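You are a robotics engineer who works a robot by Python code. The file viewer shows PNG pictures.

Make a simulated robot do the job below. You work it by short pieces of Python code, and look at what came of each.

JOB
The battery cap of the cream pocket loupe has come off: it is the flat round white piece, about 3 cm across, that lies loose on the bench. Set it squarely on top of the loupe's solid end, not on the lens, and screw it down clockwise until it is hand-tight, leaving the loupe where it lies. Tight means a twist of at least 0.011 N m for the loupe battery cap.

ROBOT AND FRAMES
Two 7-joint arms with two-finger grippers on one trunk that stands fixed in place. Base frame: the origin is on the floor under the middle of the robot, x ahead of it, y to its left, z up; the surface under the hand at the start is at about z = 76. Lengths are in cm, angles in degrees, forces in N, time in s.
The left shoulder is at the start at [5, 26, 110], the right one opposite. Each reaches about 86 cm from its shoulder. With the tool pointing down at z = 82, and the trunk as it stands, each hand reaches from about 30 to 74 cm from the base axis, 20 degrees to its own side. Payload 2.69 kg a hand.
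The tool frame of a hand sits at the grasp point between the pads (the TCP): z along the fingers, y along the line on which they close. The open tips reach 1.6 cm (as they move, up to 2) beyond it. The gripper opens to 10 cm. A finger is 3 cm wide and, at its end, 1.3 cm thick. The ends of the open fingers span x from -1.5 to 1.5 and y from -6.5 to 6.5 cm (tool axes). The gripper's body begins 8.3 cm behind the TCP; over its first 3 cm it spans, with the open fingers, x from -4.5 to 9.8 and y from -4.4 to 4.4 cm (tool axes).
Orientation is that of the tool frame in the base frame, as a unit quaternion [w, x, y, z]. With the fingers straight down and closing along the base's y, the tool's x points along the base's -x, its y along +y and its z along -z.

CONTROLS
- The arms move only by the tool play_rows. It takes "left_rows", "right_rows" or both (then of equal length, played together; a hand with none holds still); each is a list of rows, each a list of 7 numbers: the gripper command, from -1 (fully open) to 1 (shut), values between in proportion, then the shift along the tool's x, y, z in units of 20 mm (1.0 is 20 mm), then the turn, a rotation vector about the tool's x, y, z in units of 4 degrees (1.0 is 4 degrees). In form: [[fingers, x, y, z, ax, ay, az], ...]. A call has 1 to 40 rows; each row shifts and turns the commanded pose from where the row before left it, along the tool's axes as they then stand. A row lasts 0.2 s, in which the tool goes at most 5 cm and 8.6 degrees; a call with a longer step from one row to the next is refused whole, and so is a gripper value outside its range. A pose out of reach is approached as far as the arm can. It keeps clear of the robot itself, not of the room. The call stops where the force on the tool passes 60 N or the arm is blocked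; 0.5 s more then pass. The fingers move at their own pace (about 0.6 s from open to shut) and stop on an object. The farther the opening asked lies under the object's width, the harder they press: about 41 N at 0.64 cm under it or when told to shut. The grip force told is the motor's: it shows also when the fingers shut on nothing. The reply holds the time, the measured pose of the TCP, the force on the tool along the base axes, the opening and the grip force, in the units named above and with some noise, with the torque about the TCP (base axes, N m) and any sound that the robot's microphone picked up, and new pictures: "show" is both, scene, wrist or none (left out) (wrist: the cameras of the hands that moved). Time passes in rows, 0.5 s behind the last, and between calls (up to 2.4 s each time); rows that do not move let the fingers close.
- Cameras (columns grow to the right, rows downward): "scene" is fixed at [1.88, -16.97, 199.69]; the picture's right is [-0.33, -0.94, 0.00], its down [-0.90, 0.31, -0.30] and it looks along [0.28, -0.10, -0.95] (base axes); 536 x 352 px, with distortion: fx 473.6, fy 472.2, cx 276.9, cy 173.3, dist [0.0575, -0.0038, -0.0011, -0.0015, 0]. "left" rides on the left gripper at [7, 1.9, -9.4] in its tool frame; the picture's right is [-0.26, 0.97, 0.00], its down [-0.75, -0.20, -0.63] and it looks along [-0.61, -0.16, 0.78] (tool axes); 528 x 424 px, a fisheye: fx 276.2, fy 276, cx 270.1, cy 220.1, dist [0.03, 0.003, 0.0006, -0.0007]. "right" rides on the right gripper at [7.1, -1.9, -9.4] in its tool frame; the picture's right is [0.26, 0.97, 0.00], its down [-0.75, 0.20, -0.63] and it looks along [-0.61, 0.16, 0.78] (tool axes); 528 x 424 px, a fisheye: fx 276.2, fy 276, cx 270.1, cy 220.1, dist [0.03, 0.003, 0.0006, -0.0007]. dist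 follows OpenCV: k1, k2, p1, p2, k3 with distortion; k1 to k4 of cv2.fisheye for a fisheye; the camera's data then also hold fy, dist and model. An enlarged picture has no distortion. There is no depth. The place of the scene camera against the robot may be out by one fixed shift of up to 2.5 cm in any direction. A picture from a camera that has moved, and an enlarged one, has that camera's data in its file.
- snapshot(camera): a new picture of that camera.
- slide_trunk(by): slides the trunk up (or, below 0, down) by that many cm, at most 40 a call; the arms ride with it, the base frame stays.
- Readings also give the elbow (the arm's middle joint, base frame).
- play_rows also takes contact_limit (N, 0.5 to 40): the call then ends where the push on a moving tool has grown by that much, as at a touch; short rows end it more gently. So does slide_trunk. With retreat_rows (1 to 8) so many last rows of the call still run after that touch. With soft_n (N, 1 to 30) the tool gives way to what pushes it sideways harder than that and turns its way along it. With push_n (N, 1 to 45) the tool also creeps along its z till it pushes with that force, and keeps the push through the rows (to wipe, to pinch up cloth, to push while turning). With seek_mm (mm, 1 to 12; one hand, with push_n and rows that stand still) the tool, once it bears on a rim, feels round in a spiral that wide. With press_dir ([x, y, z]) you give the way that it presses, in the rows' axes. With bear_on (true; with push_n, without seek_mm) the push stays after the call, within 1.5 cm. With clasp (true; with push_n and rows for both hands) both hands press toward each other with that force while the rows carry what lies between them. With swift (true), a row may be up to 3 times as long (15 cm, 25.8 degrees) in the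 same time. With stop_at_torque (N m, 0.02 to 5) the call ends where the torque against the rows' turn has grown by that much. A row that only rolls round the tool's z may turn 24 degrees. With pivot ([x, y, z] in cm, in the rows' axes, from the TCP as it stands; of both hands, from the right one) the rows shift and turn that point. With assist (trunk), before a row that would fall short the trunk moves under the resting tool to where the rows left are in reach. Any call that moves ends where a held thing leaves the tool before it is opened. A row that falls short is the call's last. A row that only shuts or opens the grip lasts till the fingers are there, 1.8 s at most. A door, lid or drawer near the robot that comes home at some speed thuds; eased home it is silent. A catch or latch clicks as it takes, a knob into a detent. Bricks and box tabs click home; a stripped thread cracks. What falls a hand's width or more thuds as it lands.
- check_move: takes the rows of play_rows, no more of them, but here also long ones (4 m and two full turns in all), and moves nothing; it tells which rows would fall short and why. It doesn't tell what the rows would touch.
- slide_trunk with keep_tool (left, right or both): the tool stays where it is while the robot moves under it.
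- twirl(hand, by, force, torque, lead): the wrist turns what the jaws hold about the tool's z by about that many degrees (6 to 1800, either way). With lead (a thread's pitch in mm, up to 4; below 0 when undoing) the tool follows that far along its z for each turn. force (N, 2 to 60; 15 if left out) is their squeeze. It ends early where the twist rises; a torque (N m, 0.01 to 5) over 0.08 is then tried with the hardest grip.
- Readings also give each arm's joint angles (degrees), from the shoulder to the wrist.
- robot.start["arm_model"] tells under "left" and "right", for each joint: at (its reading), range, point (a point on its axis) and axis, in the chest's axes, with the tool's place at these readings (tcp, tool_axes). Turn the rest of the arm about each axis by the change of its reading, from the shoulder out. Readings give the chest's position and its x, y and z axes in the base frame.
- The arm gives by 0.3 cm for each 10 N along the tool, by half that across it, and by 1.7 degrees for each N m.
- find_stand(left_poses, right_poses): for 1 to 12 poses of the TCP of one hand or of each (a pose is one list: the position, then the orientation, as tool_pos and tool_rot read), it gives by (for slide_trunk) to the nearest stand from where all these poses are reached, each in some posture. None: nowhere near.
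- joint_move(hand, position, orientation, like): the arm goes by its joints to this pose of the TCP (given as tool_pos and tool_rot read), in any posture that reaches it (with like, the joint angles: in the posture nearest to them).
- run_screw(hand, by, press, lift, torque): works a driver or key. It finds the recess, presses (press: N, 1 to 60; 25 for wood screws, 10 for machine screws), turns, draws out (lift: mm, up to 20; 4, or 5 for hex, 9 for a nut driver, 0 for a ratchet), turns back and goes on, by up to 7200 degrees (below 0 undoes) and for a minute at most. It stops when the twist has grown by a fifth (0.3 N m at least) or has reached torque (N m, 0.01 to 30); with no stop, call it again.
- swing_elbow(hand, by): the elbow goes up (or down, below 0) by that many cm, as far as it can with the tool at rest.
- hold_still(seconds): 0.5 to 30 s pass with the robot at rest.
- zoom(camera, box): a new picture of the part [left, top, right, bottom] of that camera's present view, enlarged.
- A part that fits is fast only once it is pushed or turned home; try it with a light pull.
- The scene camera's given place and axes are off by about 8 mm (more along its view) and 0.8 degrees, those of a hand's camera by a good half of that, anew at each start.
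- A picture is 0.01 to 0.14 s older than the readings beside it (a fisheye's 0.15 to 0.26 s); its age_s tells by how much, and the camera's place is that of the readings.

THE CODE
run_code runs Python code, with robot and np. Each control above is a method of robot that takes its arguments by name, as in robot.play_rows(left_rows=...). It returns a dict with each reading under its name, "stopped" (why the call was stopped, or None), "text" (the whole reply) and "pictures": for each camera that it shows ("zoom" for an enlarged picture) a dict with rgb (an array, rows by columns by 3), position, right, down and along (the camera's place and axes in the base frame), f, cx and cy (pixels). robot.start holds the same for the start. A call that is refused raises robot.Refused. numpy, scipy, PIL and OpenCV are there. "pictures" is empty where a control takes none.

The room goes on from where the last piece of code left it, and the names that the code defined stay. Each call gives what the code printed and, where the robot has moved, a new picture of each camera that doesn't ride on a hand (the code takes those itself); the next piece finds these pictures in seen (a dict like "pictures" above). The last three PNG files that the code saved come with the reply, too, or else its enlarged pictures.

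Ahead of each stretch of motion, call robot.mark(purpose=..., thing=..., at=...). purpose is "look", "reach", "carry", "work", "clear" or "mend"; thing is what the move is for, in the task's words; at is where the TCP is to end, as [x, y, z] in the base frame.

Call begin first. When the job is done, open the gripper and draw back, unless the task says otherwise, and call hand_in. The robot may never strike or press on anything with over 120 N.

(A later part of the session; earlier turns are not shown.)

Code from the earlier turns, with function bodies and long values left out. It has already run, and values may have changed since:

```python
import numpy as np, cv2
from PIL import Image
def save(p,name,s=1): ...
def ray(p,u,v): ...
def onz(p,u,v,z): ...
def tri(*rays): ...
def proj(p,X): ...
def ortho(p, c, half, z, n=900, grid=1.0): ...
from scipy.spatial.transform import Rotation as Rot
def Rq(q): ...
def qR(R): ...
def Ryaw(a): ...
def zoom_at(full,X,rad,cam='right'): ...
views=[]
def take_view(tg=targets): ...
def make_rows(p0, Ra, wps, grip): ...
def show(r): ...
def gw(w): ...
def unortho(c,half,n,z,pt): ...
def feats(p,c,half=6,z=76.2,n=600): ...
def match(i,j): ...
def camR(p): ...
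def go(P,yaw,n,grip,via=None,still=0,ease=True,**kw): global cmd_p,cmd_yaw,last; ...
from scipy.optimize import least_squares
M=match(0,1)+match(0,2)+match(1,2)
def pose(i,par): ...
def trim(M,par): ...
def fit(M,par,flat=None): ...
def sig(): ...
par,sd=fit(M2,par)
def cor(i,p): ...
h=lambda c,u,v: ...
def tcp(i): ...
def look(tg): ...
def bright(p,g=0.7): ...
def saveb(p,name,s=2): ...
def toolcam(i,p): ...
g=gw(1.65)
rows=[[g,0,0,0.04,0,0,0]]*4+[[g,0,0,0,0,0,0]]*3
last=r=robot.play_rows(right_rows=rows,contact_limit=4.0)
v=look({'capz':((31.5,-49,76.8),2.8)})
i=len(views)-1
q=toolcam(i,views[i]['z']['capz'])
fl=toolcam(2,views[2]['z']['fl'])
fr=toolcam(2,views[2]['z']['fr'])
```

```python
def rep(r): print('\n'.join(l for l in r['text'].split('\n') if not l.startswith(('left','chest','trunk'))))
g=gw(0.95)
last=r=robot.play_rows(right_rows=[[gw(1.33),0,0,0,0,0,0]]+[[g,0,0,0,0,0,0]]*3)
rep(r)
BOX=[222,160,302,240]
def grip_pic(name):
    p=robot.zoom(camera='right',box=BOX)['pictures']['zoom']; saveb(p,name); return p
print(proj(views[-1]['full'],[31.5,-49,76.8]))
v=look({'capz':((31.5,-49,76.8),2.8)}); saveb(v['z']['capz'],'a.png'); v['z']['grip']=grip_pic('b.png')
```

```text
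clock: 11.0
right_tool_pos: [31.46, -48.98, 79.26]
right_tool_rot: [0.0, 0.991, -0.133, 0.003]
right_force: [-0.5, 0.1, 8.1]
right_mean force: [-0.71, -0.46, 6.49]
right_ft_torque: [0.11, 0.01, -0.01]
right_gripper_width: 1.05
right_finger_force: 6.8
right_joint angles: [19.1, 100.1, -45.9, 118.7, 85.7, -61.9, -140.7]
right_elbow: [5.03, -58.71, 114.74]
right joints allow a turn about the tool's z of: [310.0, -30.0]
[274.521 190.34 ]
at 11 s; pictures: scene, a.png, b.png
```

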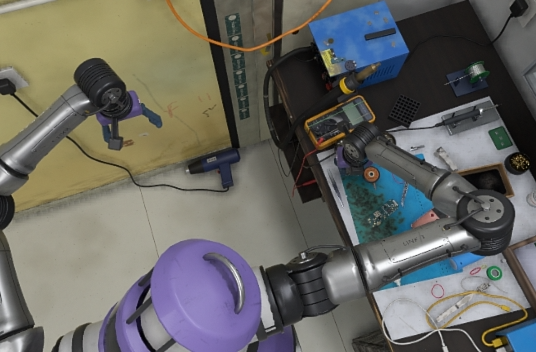

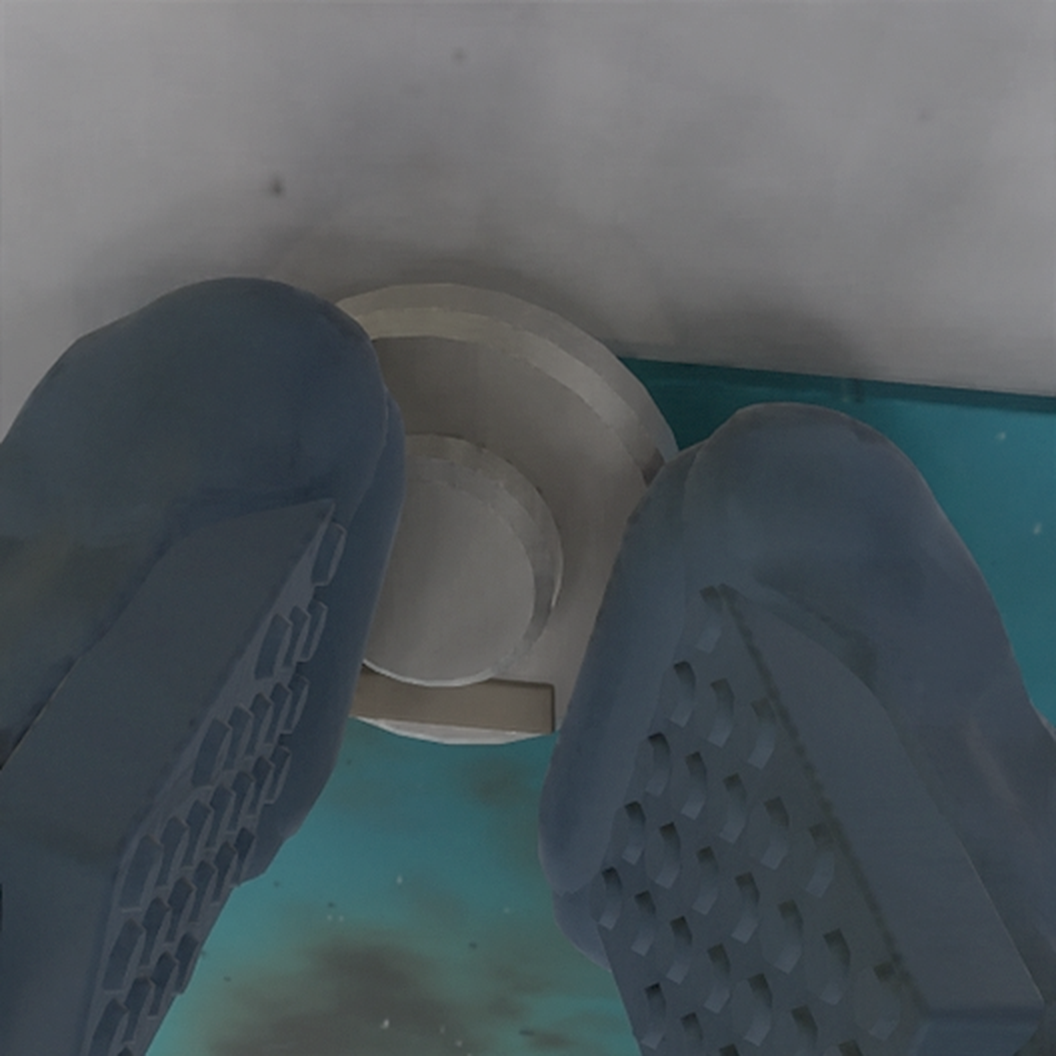

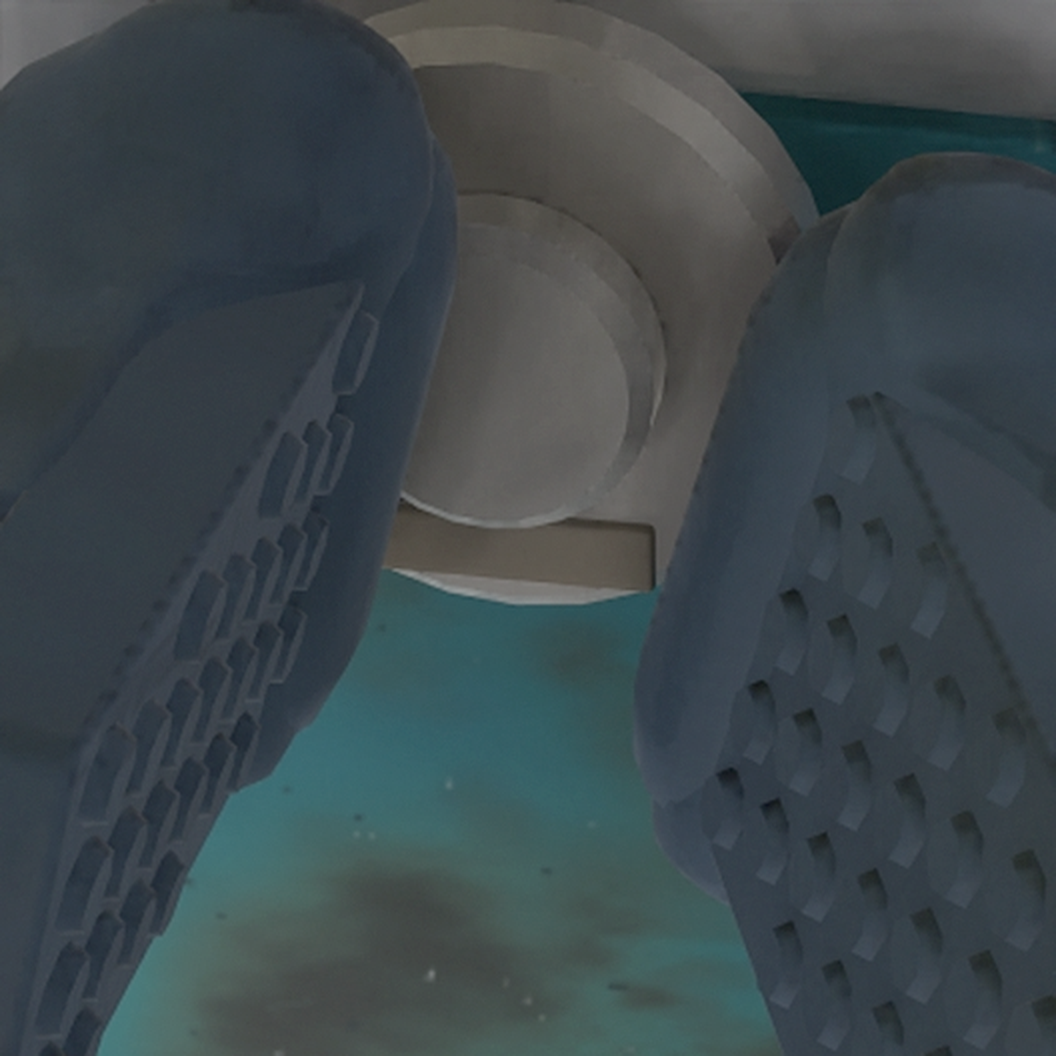

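```python
robot.mark(purpose='mend',thing='loupe battery cap',at=[31.5,-48.95,78.3])
g=gw(3.4)
last=r=robot.play_rows(right_rows=[[gw(1.4),0,0,-0.15,0,0,0],[gw(2.6),0,0,0,0,0,0],[g,0,0,0,0,0,0],[g,0,0,0,0,0,0],[g,0,0,0,0,0,0]])
rep(r)
v=look({'capz':((31.5,-49,76.8),2.8)}); saveb(v['z']['capz'],'a.png')
```

```text
clock: 12.3
right_tool_pos: [31.58, -48.94, 78.96]
right_tool_rot: [-0.002, 0.991, -0.131, -0.001]
right_force: [0.1, 0.7, 0.6]
right_mean force: [-0.14, 0.28, 0.09]
right_ft_torque: [-0.01, 0.02, 0.01]
right_gripper_width: 3.44
right_finger_force: 0.2
right_joint angles: [19.1, 99.8, -45.8, 118.4, 86.0, -62.5, -141.0]
right_elbow: [4.81, -58.75, 114.48]
right joints allow a turn about the tool's z of: [310.0, -30.0]
at 12 s; pictures: scene, a.png
```

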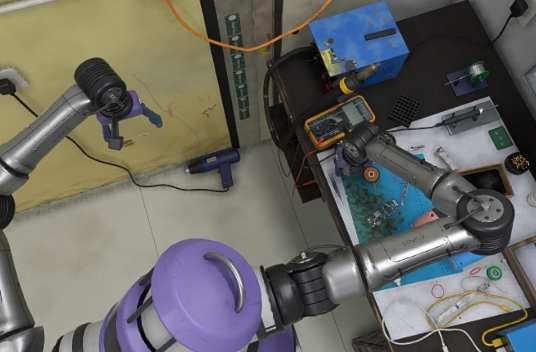

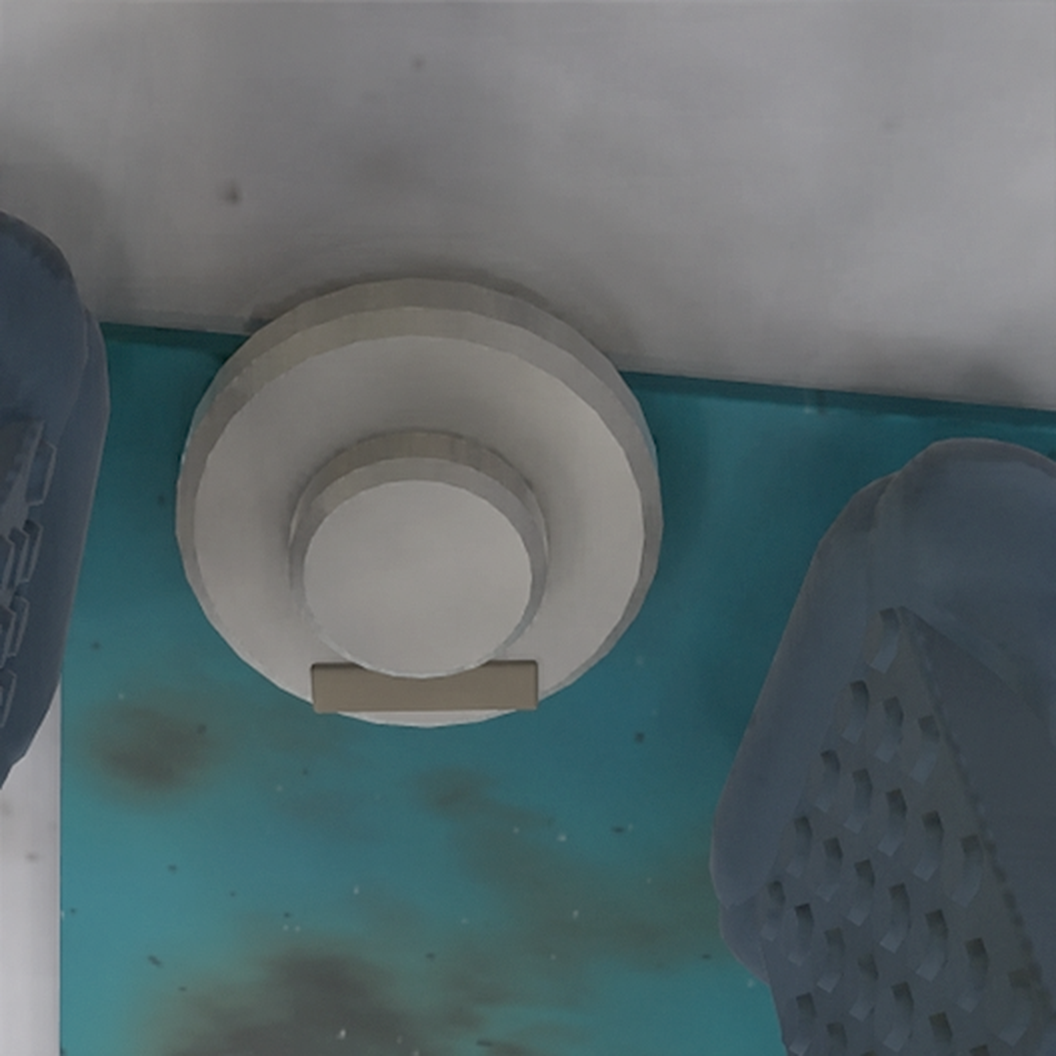

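```python
i=len(views)-1
q=toolcam(i,views[i]['z']['capz'])
for z in (1.9,2.1,2.3):
    print(z,'disc d',np.linalg.norm(onz(q,176/2,520/2,z+0.48)-onz(q,663/2,520/2,z+0.48)),'centre',onz(q,418/2,576/2,z))
c=onz(q,418/2,576/2,2.1)
robot.mark(purpose='reach',thing='loupe battery cap',at=[31.5,-48.9,78.3])
g=gw(3.1)
rows=[[gw(3.4),c[0]/2,c[1]/2,0.12,0,0,0],[g,0,0,0.1,0,0,0]]+[[g,0,0,0.04,0,0,0]]*11
last=r=robot.play_rows(right_rows=rows,contact_limit=2.5)
rep(r)
v=look({'capz':((31.5,-49,76.8),2.8)}); saveb(v['z']['capz'],'a.png'); print(tcp(len(views)-1))
```

```text
1.9 disc d 2.462132888536669 centre [ 0.222 -0.069  1.9  ]
2.1 disc d 2.503933941352942 centre [ 0.098 -0.041  2.1  ]
2.3 disc d 2.5457349941692144 centre [-0.025 -0.013  2.3  ]
clock: 14.3
right_tool_pos: [31.59, -49.06, 78.54]
right_tool_rot: [-0.002, 0.991, -0.131, -0.001]
right_force: [0.2, 0.5, 1.1]
right_ft_torque: [-0.03, -0.01, 0.0]
right_gripper_width: 3.1
right_finger_force: 0.1
right_joint angles: [18.7, 99.0, -45.9, 117.9, 85.2, -62.3, -140.9]
right_elbow: [5.09, -59.1, 114.33]
right joints allow a turn about the tool's z of: [310.0, -30.0]
stopped in row 8 (right hand): the force on the tool changed by as much as was asked; the commanded pose now lies on the row's line, as far along as the tool got
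[ 31.697 -48.873  78.511]
at 14 s; pictures: scene, a.png
```

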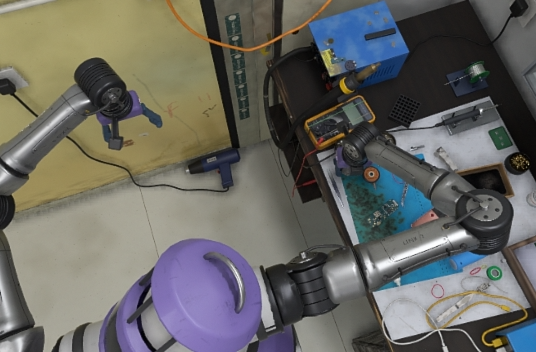

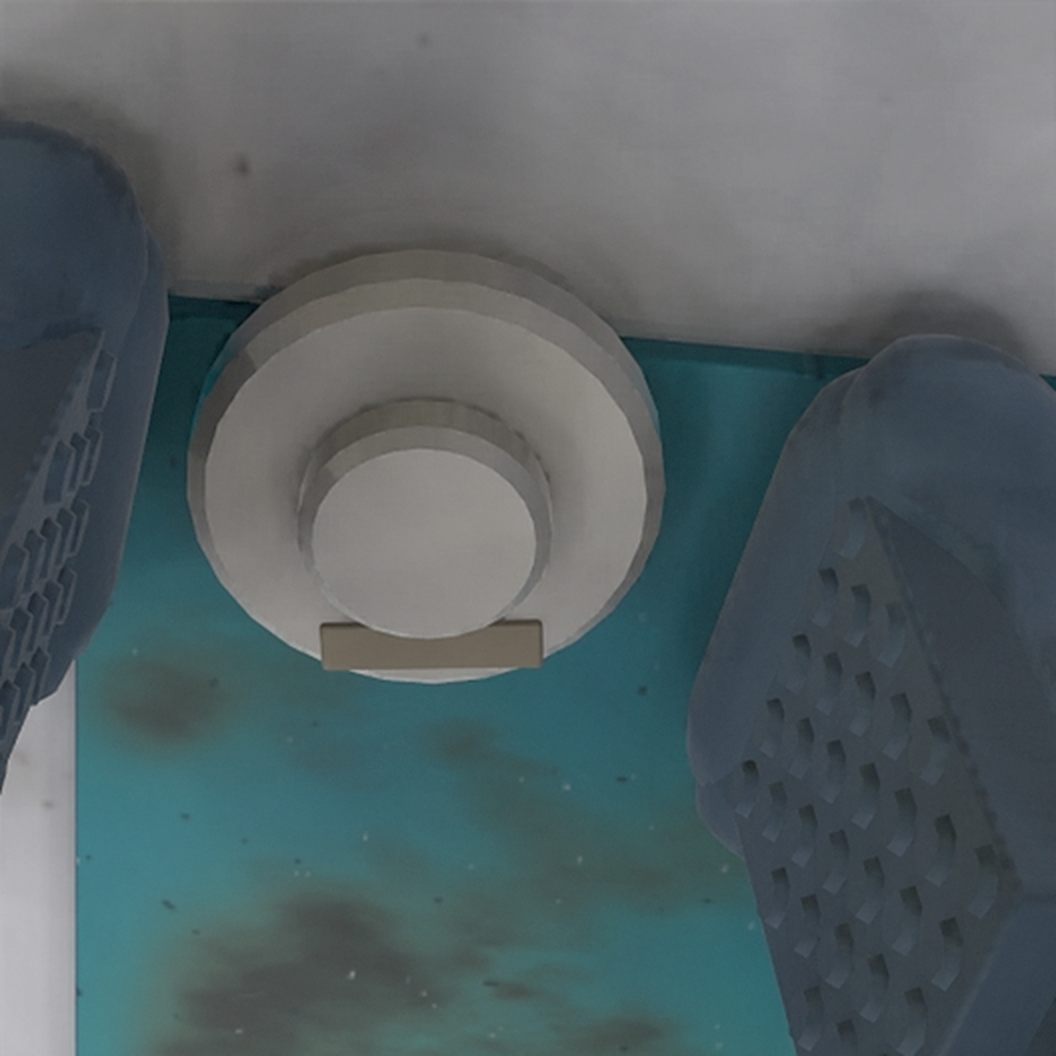

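```python
i=len(views)-1
q=toolcam(i,views[i]['z']['capz'])
for z in (1.4,1.55,1.7):
    print(z,'disc d',np.linalg.norm(onz(q,187/2,485/2,z+0.48)-onz(q,665/2,485/2,z+0.48)),'centre',onz(q,424/2,541/2,z))
g=gw(2.15)
last=r=robot.play_rows(right_rows=[[gw(3.1),0,0,0.06,0,0,0],[gw(2.6),0,0,0,0,0,0]]+[[g,0,0,0,0,0,0]]*4)
rep(r)
v=look({'capz':((31.5,-49,76.8),2.8)}); saveb(v['z']['capz'],'a.png')
BOX=[225,140,325,240]
v['z']['grip']=grip_pic('b.png')
```

```text
1.4 disc d 2.470643468962224 centre [ 0.107 -0.09   1.4  ]
1.55 disc d 2.5034970614154033 centre [ 0.009 -0.069  1.55 ]
1.7 disc d 2.536350653868581 centre [-0.09  -0.047  1.7  ]
clock: 15.8
right_tool_pos: [31.62, -48.95, 78.52]
right_tool_rot: [-0.002, 0.991, -0.131, 0.0]
right_force: [0.0, 0.2, 6.1]
right_mean force: [-0.37, 0.07, 4.95]
right_ft_torque: [0.12, -0.01, -0.02]
right_gripper_width: 2.2
right_finger_force: 2.3
right_joint angles: [18.8, 99.2, -45.9, 117.9, 85.4, -62.2, -141.0]
right_elbow: [5.3, -58.78, 114.12]
right joints allow a turn about the tool's z of: [310.0, -30.0]
at 16 s; pictures: scene, a.png, b.png
```

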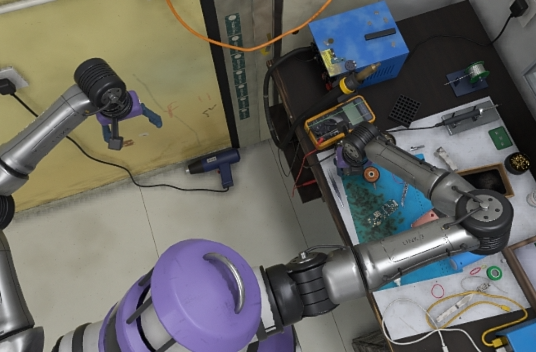

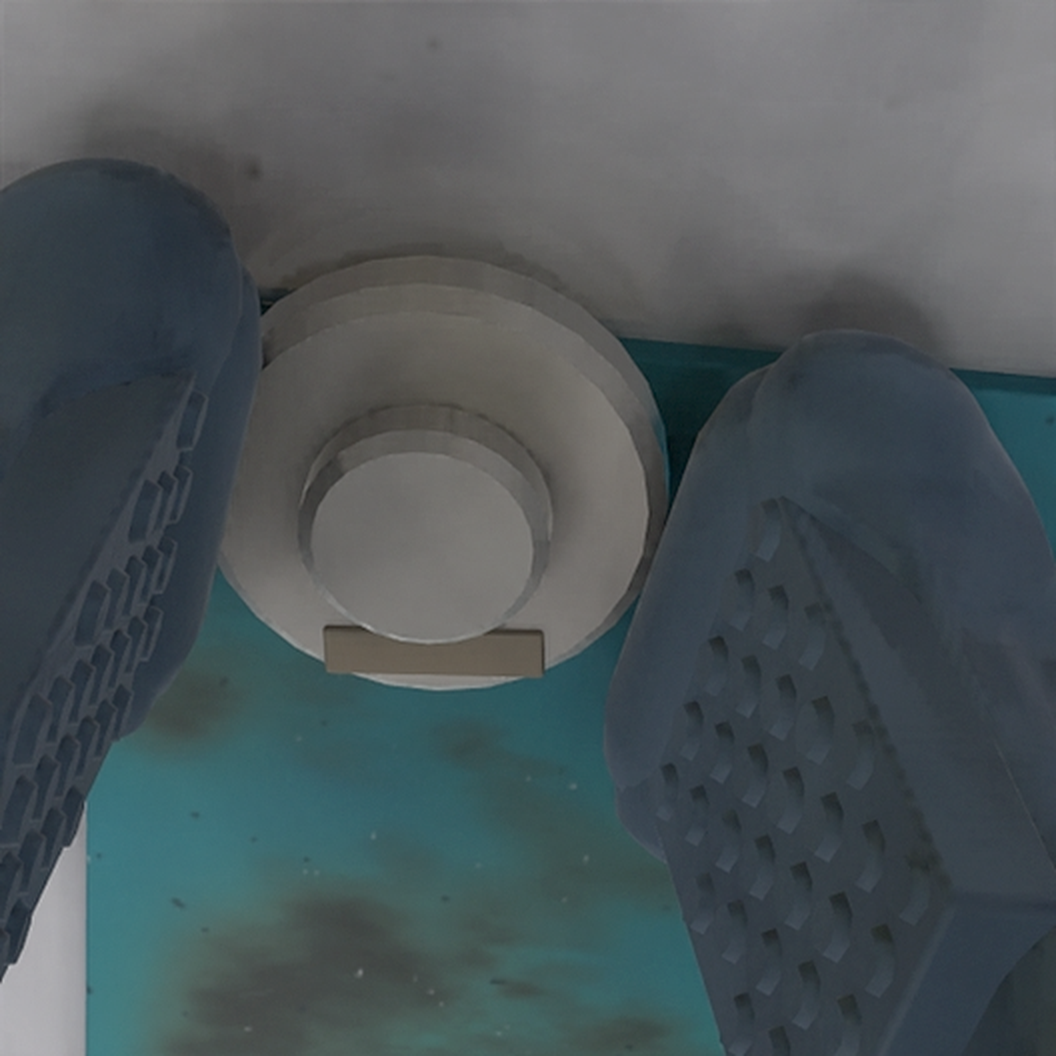

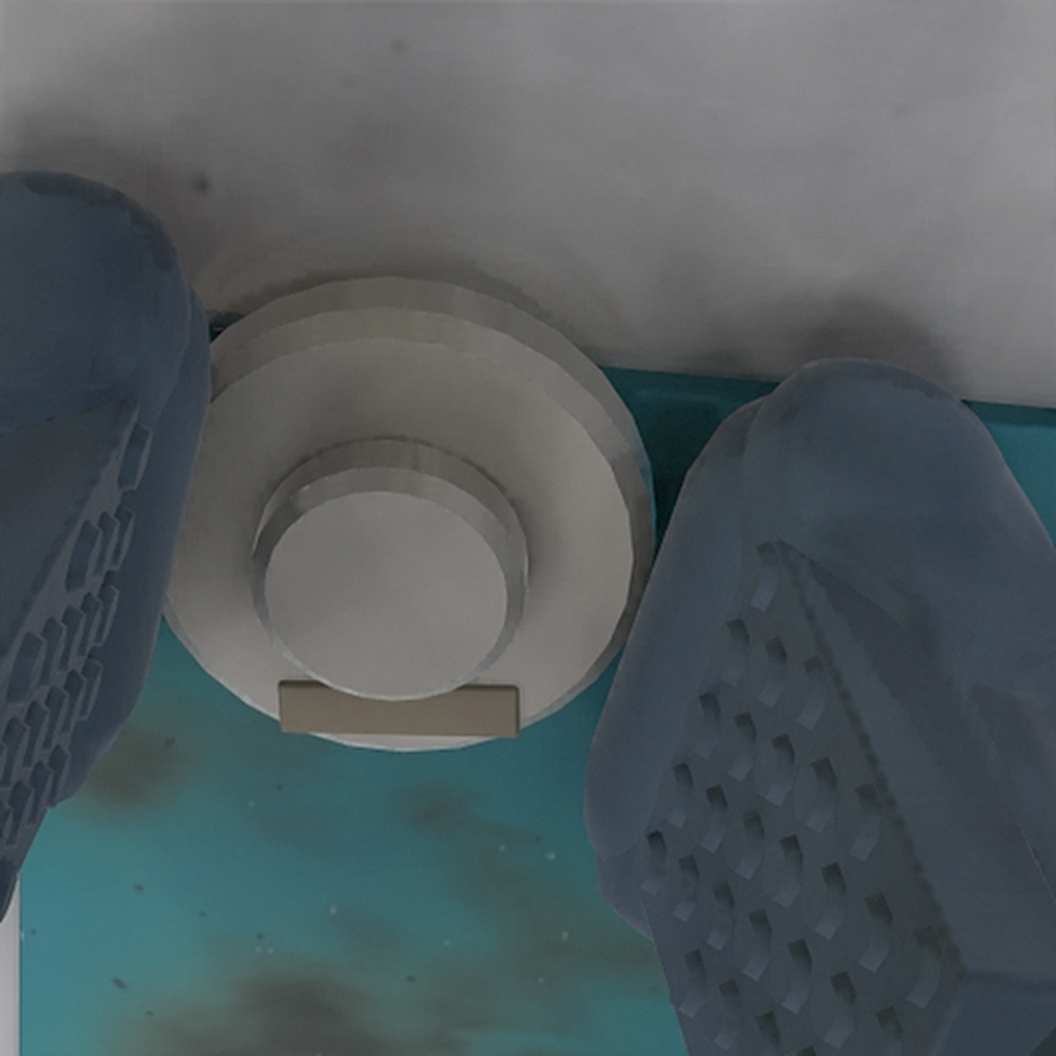

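```python
robot.mark(purpose='carry',thing='loupe battery cap',at=[30.2,-61.5,79.2])
last=r=robot.play_rows(right_rows=[[g,0,-0.035,0,0,0,0],[g,0,0,0,0,0,0],[g,0,0,-0.08,0,0,0],[g,0,0,-0.17,0,0,0],[g,0,0,0,0,0,0],[g,0,0,0,0,0,0]])
rep(r)
v=look({'capz':((31.5,-49,76.8),2.8)})
v['z']['grip']=grip_pic('b.png')
```

```text
clock: 17.3
right_tool_pos: [31.68, -48.98, 78.82]
right_tool_rot: [-0.001, 0.991, -0.131, -0.002]
right_force: [0.8, -0.2, 0.2]
right_mean force: [0.02, -0.32, 0.1]
right_ft_torque: [0.0, -0.03, 0.02]
right_gripper_width: 2.12
right_finger_force: 0.2
right_joint angles: [18.9, 99.3, -45.7, 118.2, 85.5, -62.6, -140.8]
right_elbow: [4.94, -58.98, 114.18]
right joints allow a turn about the tool's z of: [310.0, -30.0]
at 17 s; pictures: scene, b.png
```

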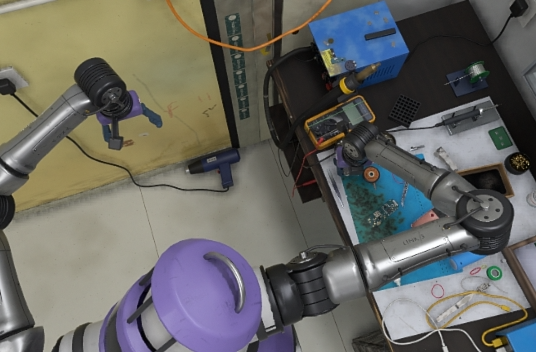

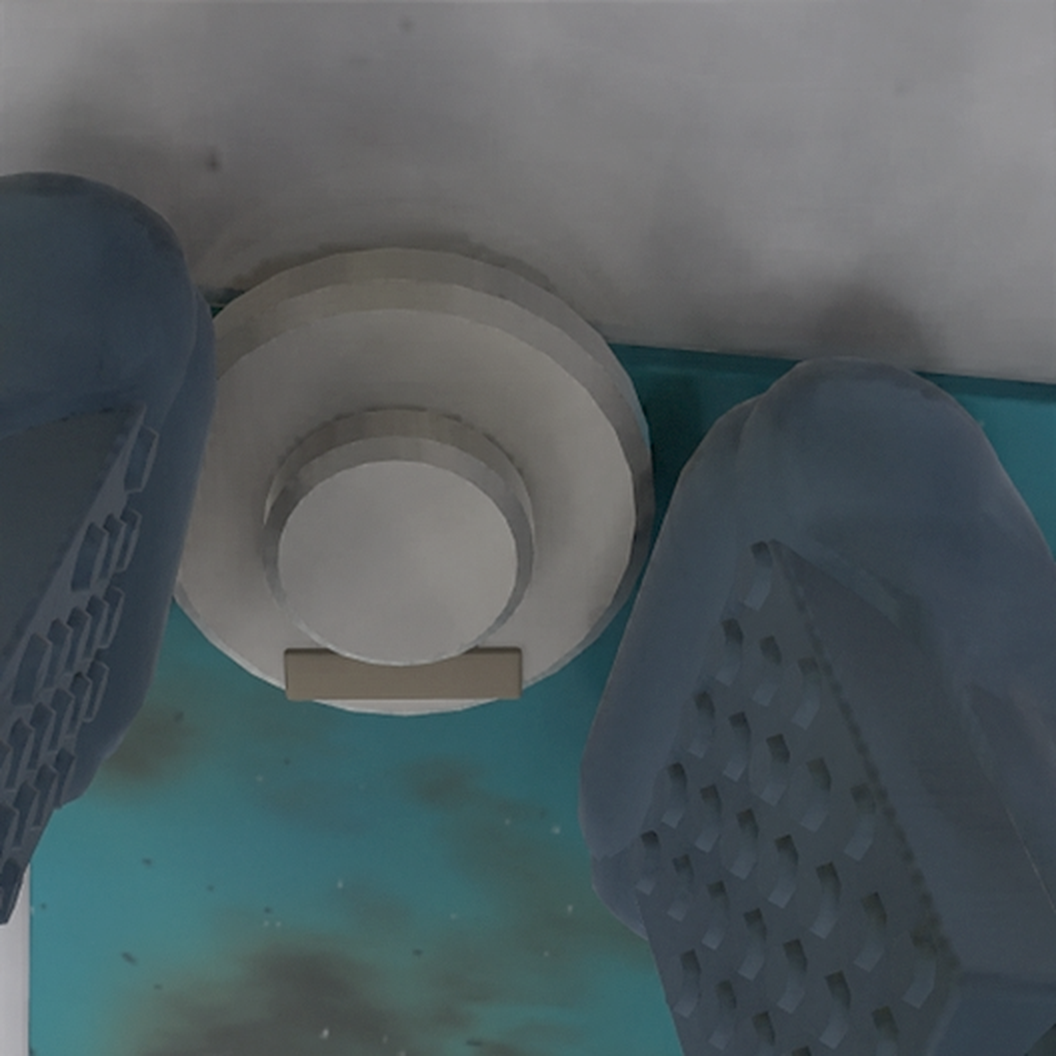

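```python
from scipy.ndimage import map_coordinates, gaussian_filter
from scipy.optimize import minimize
print(len(views))
circ=[(0.56,0.84,0,360),(1.15,0.47,-100,100),(1.255,0.365,-90,90),(1.255,0.05,-60,60),(0.645,0.75,-90,90),(0.645,0.47,-60,60)]
def cap_pts(x):
    R=Rot.from_rotvec([x[3],x[4],0],degrees=True).as_matrix(); out=[]
    for r_,h_,a0,a1 in circ:
        a=np.radians(np.arange(a0,a1,4)-14.)
        out.append(np.stack([r_*np.cos(a),r_*np.sin(a),np.full_like(a,-(h_-0.36))],1)@R.T+x[:3])
    return out
def fitcap(i,key,x0):
    q=toolcam(i,views[i]['z'][key]); G=q['rgb'].astype(float).mean(2)
    x=np.array(x0,float)
    for s in (4,2,1.0):
        gx=gaussian_filter(G,s,order=(0,1));gy=gaussian_filter(G,s,order=(1,0))
        def cost(y):
            t=0
            for P in cap_pts(y*[1,1,1,30,30]):
                uv=proj(q,P); T=np.gradient(uv,axis=0); T/=np.linalg.norm(T,axis=1)[:,None]
                a=map_coordinates(gx,[uv[:,1],uv[:,0]],order=1);b=map_coordinates(gy,[uv[:,1],uv[:,0]],order=1)
                t+=np.tanh(abs(a*T[:,1]-b*T[:,0])*s/5).sum()
            return -t
        y=x/[1,1,1,30,30]; best=None
        for k in range(4):
            y0=y+np.random.randn(5)*0.01*s*(k>0)
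            o=minimize(cost,y0,method='Nelder-Mead',options={'initial_simplex':np.vstack([y0,y0+np.eye(5)*0.02*s]),'xatol':1e-3,'fatol':1e-2})
            if best is None or o.fun<best.fun: best=o
        x=best.x*[1,1,1,30,30]
    im=bright(q).copy()
    for P in cap_pts(x):
        for u in proj(q,P): cv2.circle(im,(int(round(u[0])),int(round(u[1]))),0,(255,0,0),-1)
    return x,im
ims=[]
for i,kn,z in [(5,(422,555),1.87),(6,(425,580),2.0),(7,(418,576),2.1),(8,(424,541),1.55),(9,(422,544),1.6),(10,None,1.85)]:
    key='capz'
    if kn is None: key='grip';kn=(397,561)
    q=toolcam(i,views[i]['z'][key]); c=onz(q,kn[0]/2,kn[1]/2,z)
    x,im=fitcap(i,key,[c[0],c[1]+(0.07 if i==6 else 0),z+0.48,-8 if i==6 else 0,0]); ims.append(im); print(i,x,views[i]['r']['right_gripper_width'])
Image.fromarray(np.vstack([np.hstack(ims[:3]),np.hstack(ims[3:])])).save('a.png')
X,e=trim(M,par); good=abs(e)<0.03
sel=good&(X[:,0]>32.6)&(X[:,0]<34.6)&(X[:,1]>-58)&(X[:,1]<-45.5)
print(X[sel])
```

```text
11
5 [ 0.096 -0.038  2.271 -0.935 -2.434] 1.68
6 [  0.109  -0.165   2.289 -10.906  -2.964] 1.05
7 [ 0.103 -0.044  2.505 -1.294 -1.971] 3.44
8 [ 0.012 -0.069  1.964 -0.912 -1.91 ] 3.1
9 [ 0.002 -0.063  1.978 -4.609 -2.894] 2.2
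10 [ 0.031 -0.048  2.308 -0.626 -2.311] 2.12
[[ 33.113 -47.945  75.861]
 [ 33.095 -52.878  75.872]
 [ 33.836 -52.977  75.87 ]
 [ 33.176 -47.986  75.863]
 [ 33.873 -52.906  75.856]
 [ 33.176 -47.984  75.865]
 [ 34.252 -49.172  75.87 ]
 [ 33.157 -52.88   75.846]
 [ 33.175 -47.983  75.857]
 [ 34.251 -49.172  75.855]
 [ 34.251 -49.172  75.855]
 [ 33.176 -47.985  75.867]
 [ 33.682 -48.693  75.87 ]
 [ 33.094 -52.878  75.862]
 [ 33.176 -47.98   75.855]
 [ 33.687 -48.691  75.876]]
at 17 s; pictures: a.png
```

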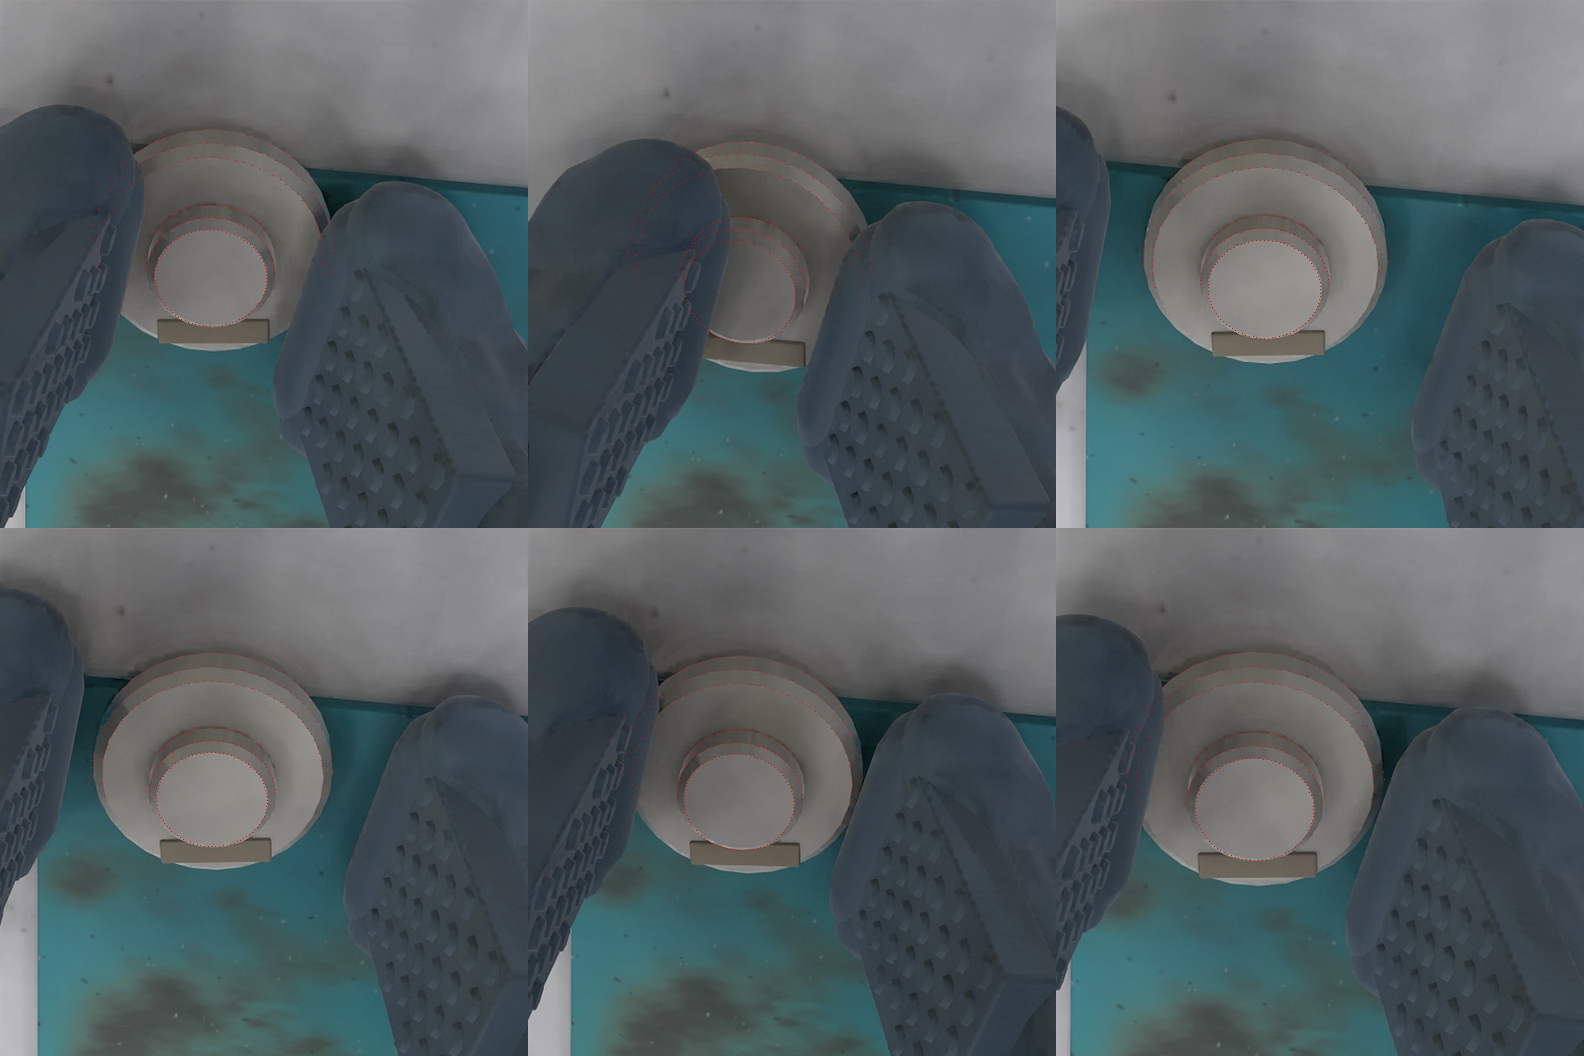

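```python
ref=cor(2,views[2]['z']['cap'])
def hp(im):
    G=np.log(im.astype(float).mean(2)+5); return gaussian_filter(G,1.2)-gaussian_filter(G,5)
def teal(im):
    im=im.astype(float); return (im[...,1]>1.9*im[...,0])&(im[...,1]>0.75*im[...,2])&(im[...,1]>40)|((im[...,1]>1.05*im[...,0])&(im[...,1]>0.97*im[...,2]))
def locate(i,key,refp,c,half,z=76.11,maskf=teal,n=500,verbose=False):
    q=cor(i,views[i]['z'][key]); A=ortho(refp,c,half,z,n,0); a=hp(A).astype(np.float32)
    ma=cv2.erode(cv2.morphologyEx(maskf(A).astype(np.uint8),cv2.MORPH_CLOSE,np.ones((9,9),np.uint8)),np.ones((25,25),np.uint8))
    B=ortho(q,c,half,z,n,0); b=hp(B).astype(np.float32)
    mb=cv2.erode(cv2.morphologyEx(maskf(B).astype(np.uint8),cv2.MORPH_CLOSE,np.ones((9,9),np.uint8)),np.ones((25,25),np.uint8))
    pts=cv2.goodFeaturesToTrack(a,80,0.02,10,mask=ma&mb).reshape(-1,2).astype(int)
    W=[];U=[];D=[]
    for u,v_ in pts:
        w=11;s=30
        if min(u,v_)<w+s or max(u,v_)>=n-w-s: continue
        cc=cv2.matchTemplate(b[v_-w-s:v_+w+s+1,u-w-s:u+w+s+1],a[v_-w:v_+w+1,u-w:u+w+1],cv2.TM_CCOEFF_NORMED)
        _,mxv,_,(x,y)=cv2.minMaxLoc(cc)
        if mxv<0.7 or not(0<x<2*s and 0<y<2*s): continue
        dx=x-s+0.5*(cc[y,x-1]-cc[y,x+1])/(cc[y,x-1]-2*mxv+cc[y,x+1]);dy=y-s+0.5*(cc[y-1,x]-cc[y+1,x])/(cc[y-1,x]-2*mxv+cc[y+1,x])
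        W.append(unortho(c,half,n,z,(u,v_)));U.append(proj(q,unortho(c,half,n,z,(u+dx,v_+dy))));D.append((dx,dy))
    W=np.array(W);U=np.array(U);D=np.array(D);k=np.linalg.norm(D-np.median(D,0),axis=1)<6;W=W[k];U=U[k]
    def f(d):
        qq=dict(q);qq['position']=q['position']+d; return (proj(qq,W)-U).ravel()
    s=least_squares(f,np.zeros(3),loss='soft_l1',f_scale=0.5)
    return s.x,len(W),np.std(s.fun)
for i in range(3,11):
    try:
        d,n_,e_=locate(i,'capz',ref,(30,-49.3),3.2); print(i,tcp(i)+d,n_,round(e_,2),views[i]['r']['right_tool_pos'])
    except Exception as ex: print(i,ex)
z=robot.zoom(camera='scene',box=[335,135,385,185]); saveb(z['pictures']['zoom'],'a.png')
saveb(views[9]['full'],'b.png')
```

```text
3 [ 31.422 -49.013  79.477] 15 0.17 [31.41, -48.98, 79.51]
4 [ 31.38  -48.96   78.891] 15 0.14 [31.34, -48.92, 78.8]
5 [ 31.471 -48.985  78.864] 15 0.14 [31.66, -48.98, 78.85]
6 [ 31.575 -48.923  79.208] 8 0.42 [31.46, -48.98, 79.26]
7 [ 31.558 -48.915  79.1  ] 21 0.14 [31.58, -48.94, 78.96]
8 [ 31.637 -48.963  78.551] 28 0.14 [31.59, -49.06, 78.54]
9 [ 31.664 -48.932  78.679] 23 0.14 [31.62, -48.95, 78.52]
10 [ 31.64  -48.896  78.916] 19 0.12 [31.68, -48.98, 78.82]
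at 17 s; pictures: a.png, b.png
```

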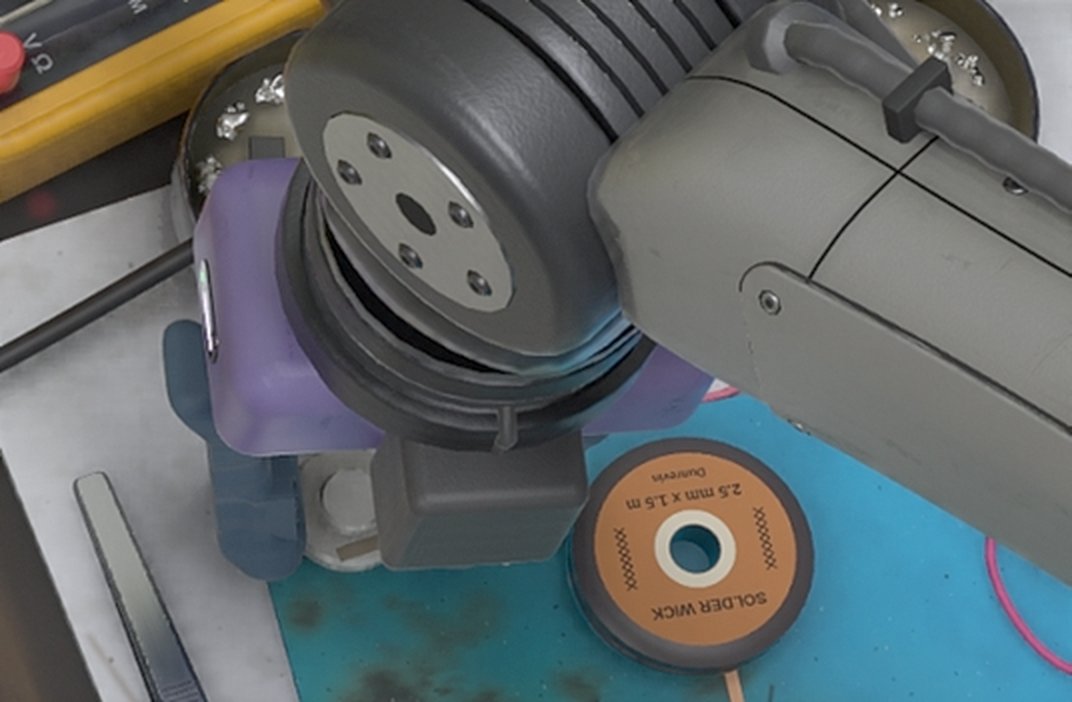

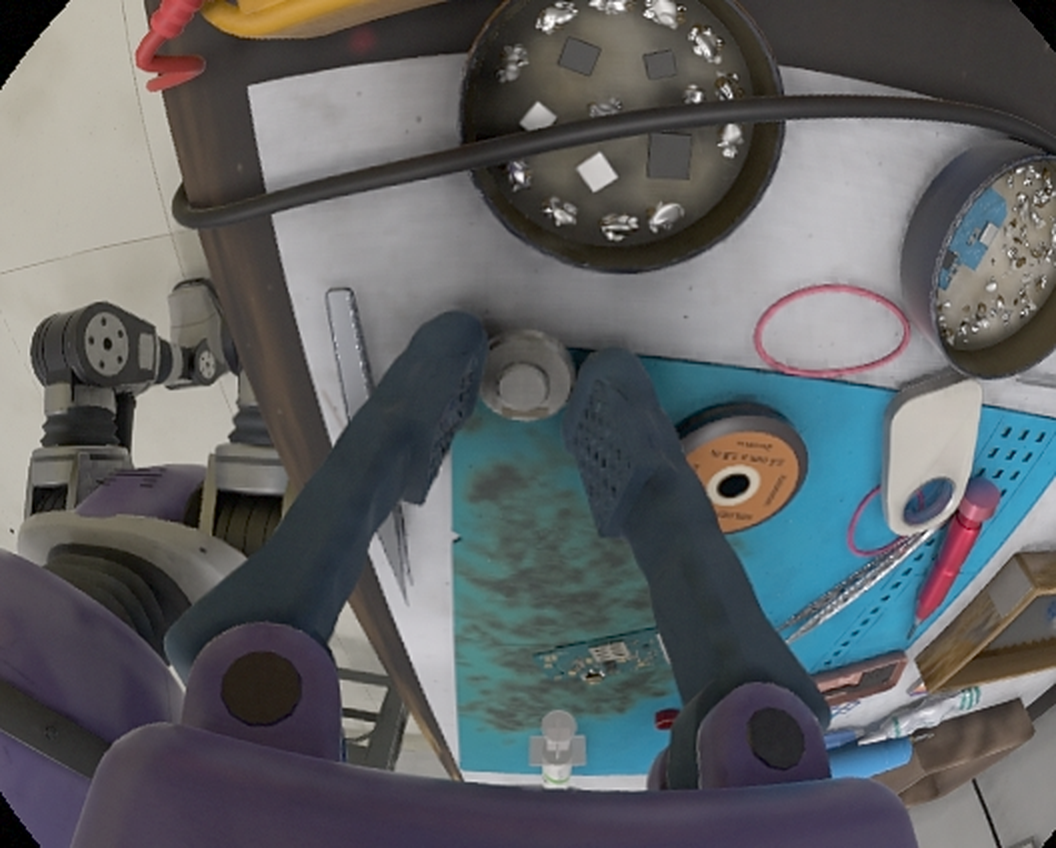

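```python
def located(i,key,d):
    q=cor(i,views[i]['z'][key]); q['position']=q['position']+d; return q
d,_,_=locate(10,'capz',ref,(30,-49.3),3.2)
print('cap',onz(located(10,'grip',d),397/2-0.25,561/2-0.25,76.95),'tcp',tcp(10)+d)
e1=[onz(ref,u/2,v_/2,76.11) for u,v_ in[(250,499),(1050,573)]]; e2=[onz(ref,u/2,v_/2,76.11) for u,v_ in[(230,520),(223,1050)]]
print(e1,e2)
Image.fromarray(ortho(ref,(31.5,-48.5),2.5,76.11,1001,grid=0.5)).save('a.png')
Image.fromarray(ortho(cor(1,views[1]['z']['cap']),(32,-47.5),4.5,76.0,901,grid=1)).save('b.png')
```

```text
cap [ 31.629 -48.85   76.95 ] tcp [ 31.64  -48.896  78.916]
[array([ 32.487, -47.279,  76.11 ]), array([ 31.77 , -54.247,  76.11 ])] [array([ 32.298, -47.09 ,  76.11 ]), array([ 26.39 , -46.443,  76.11 ])]
at 17 s; pictures: a.png, b.png
```

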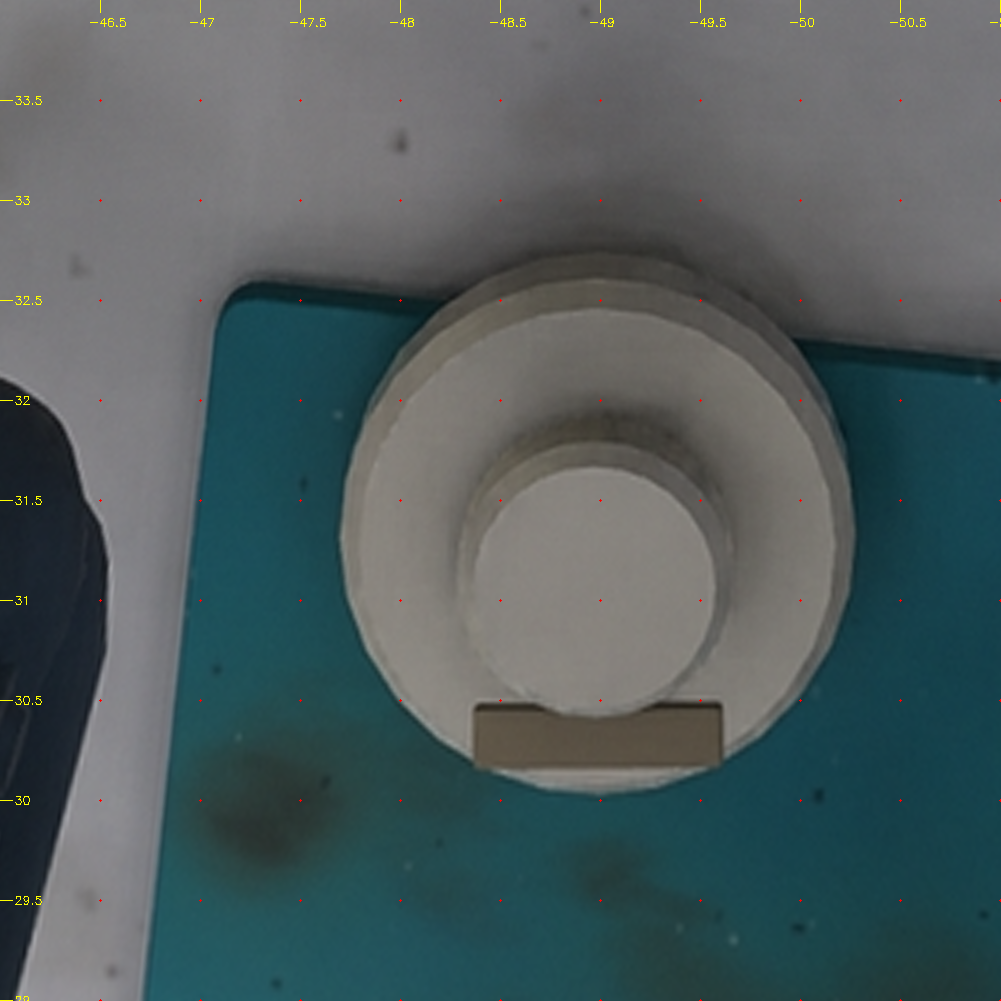

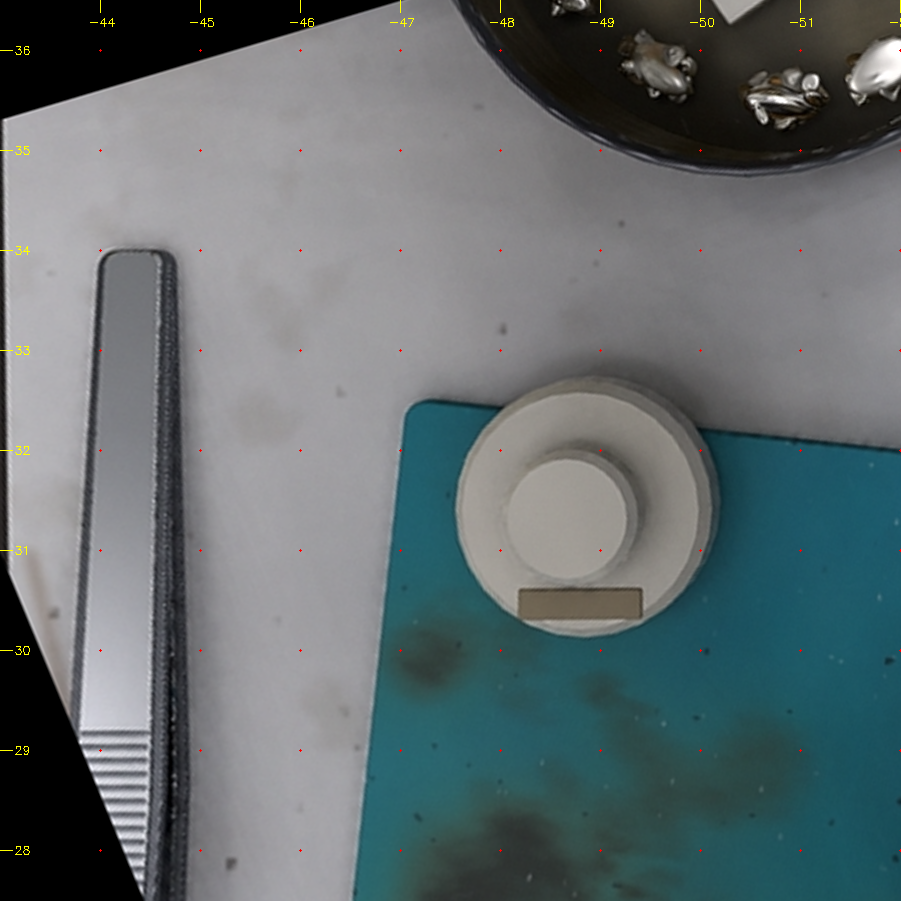

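```python
robot.mark(purpose='mend',thing='loupe battery cap',at=[32.0,-47.6,78.65])
g=gw(2.47)
rows=[[g,0,0,-0.05,0,0,0],[g,0,-0.03,-0.08,0,0,0]]+[[g,0,-0.16,0,0,0,0]]*3+[[g,0,-0.11,0,0,0,0],[g,0,-0.05,0,0,0,0]]+[[g,0,0,0,0,0,0]]*2
last=r=robot.play_rows(right_rows=rows)
rep(r)
v=look({'capz':((31.0,-48,76.5),3.2)}); saveb(v['z']['capz'],'a.png')
v['z']['grip']=grip_pic('b.png'); i=len(views)-1
d,n_,e_=locate(i,'capz',ref,(30,-48.5),3.2); print(tcp(i)+d,n_,e_)
```

```text
clock: 19.3
right_tool_pos: [31.94, -47.54, 79.12]
right_tool_rot: [-0.001, 0.991, -0.131, -0.002]
right_force: [0.4, -0.1, 0.3]
right_mean force: [-0.05, 0.06, -0.07]
right_ft_torque: [-0.02, 0.01, 0.0]
right_gripper_width: 2.41
right_finger_force: 0.0
right_joint angles: [19.2, 97.8, -44.2, 119.6, 84.2, -64.9, -138.2]
right_elbow: [5.39, -58.82, 113.46]
right joints allow a turn about the tool's z of: [310.0, -30.0]
[ 31.971 -47.578  79.205] 15 0.1405150586063132
at 19 s; pictures: scene, a.png, b.png
```

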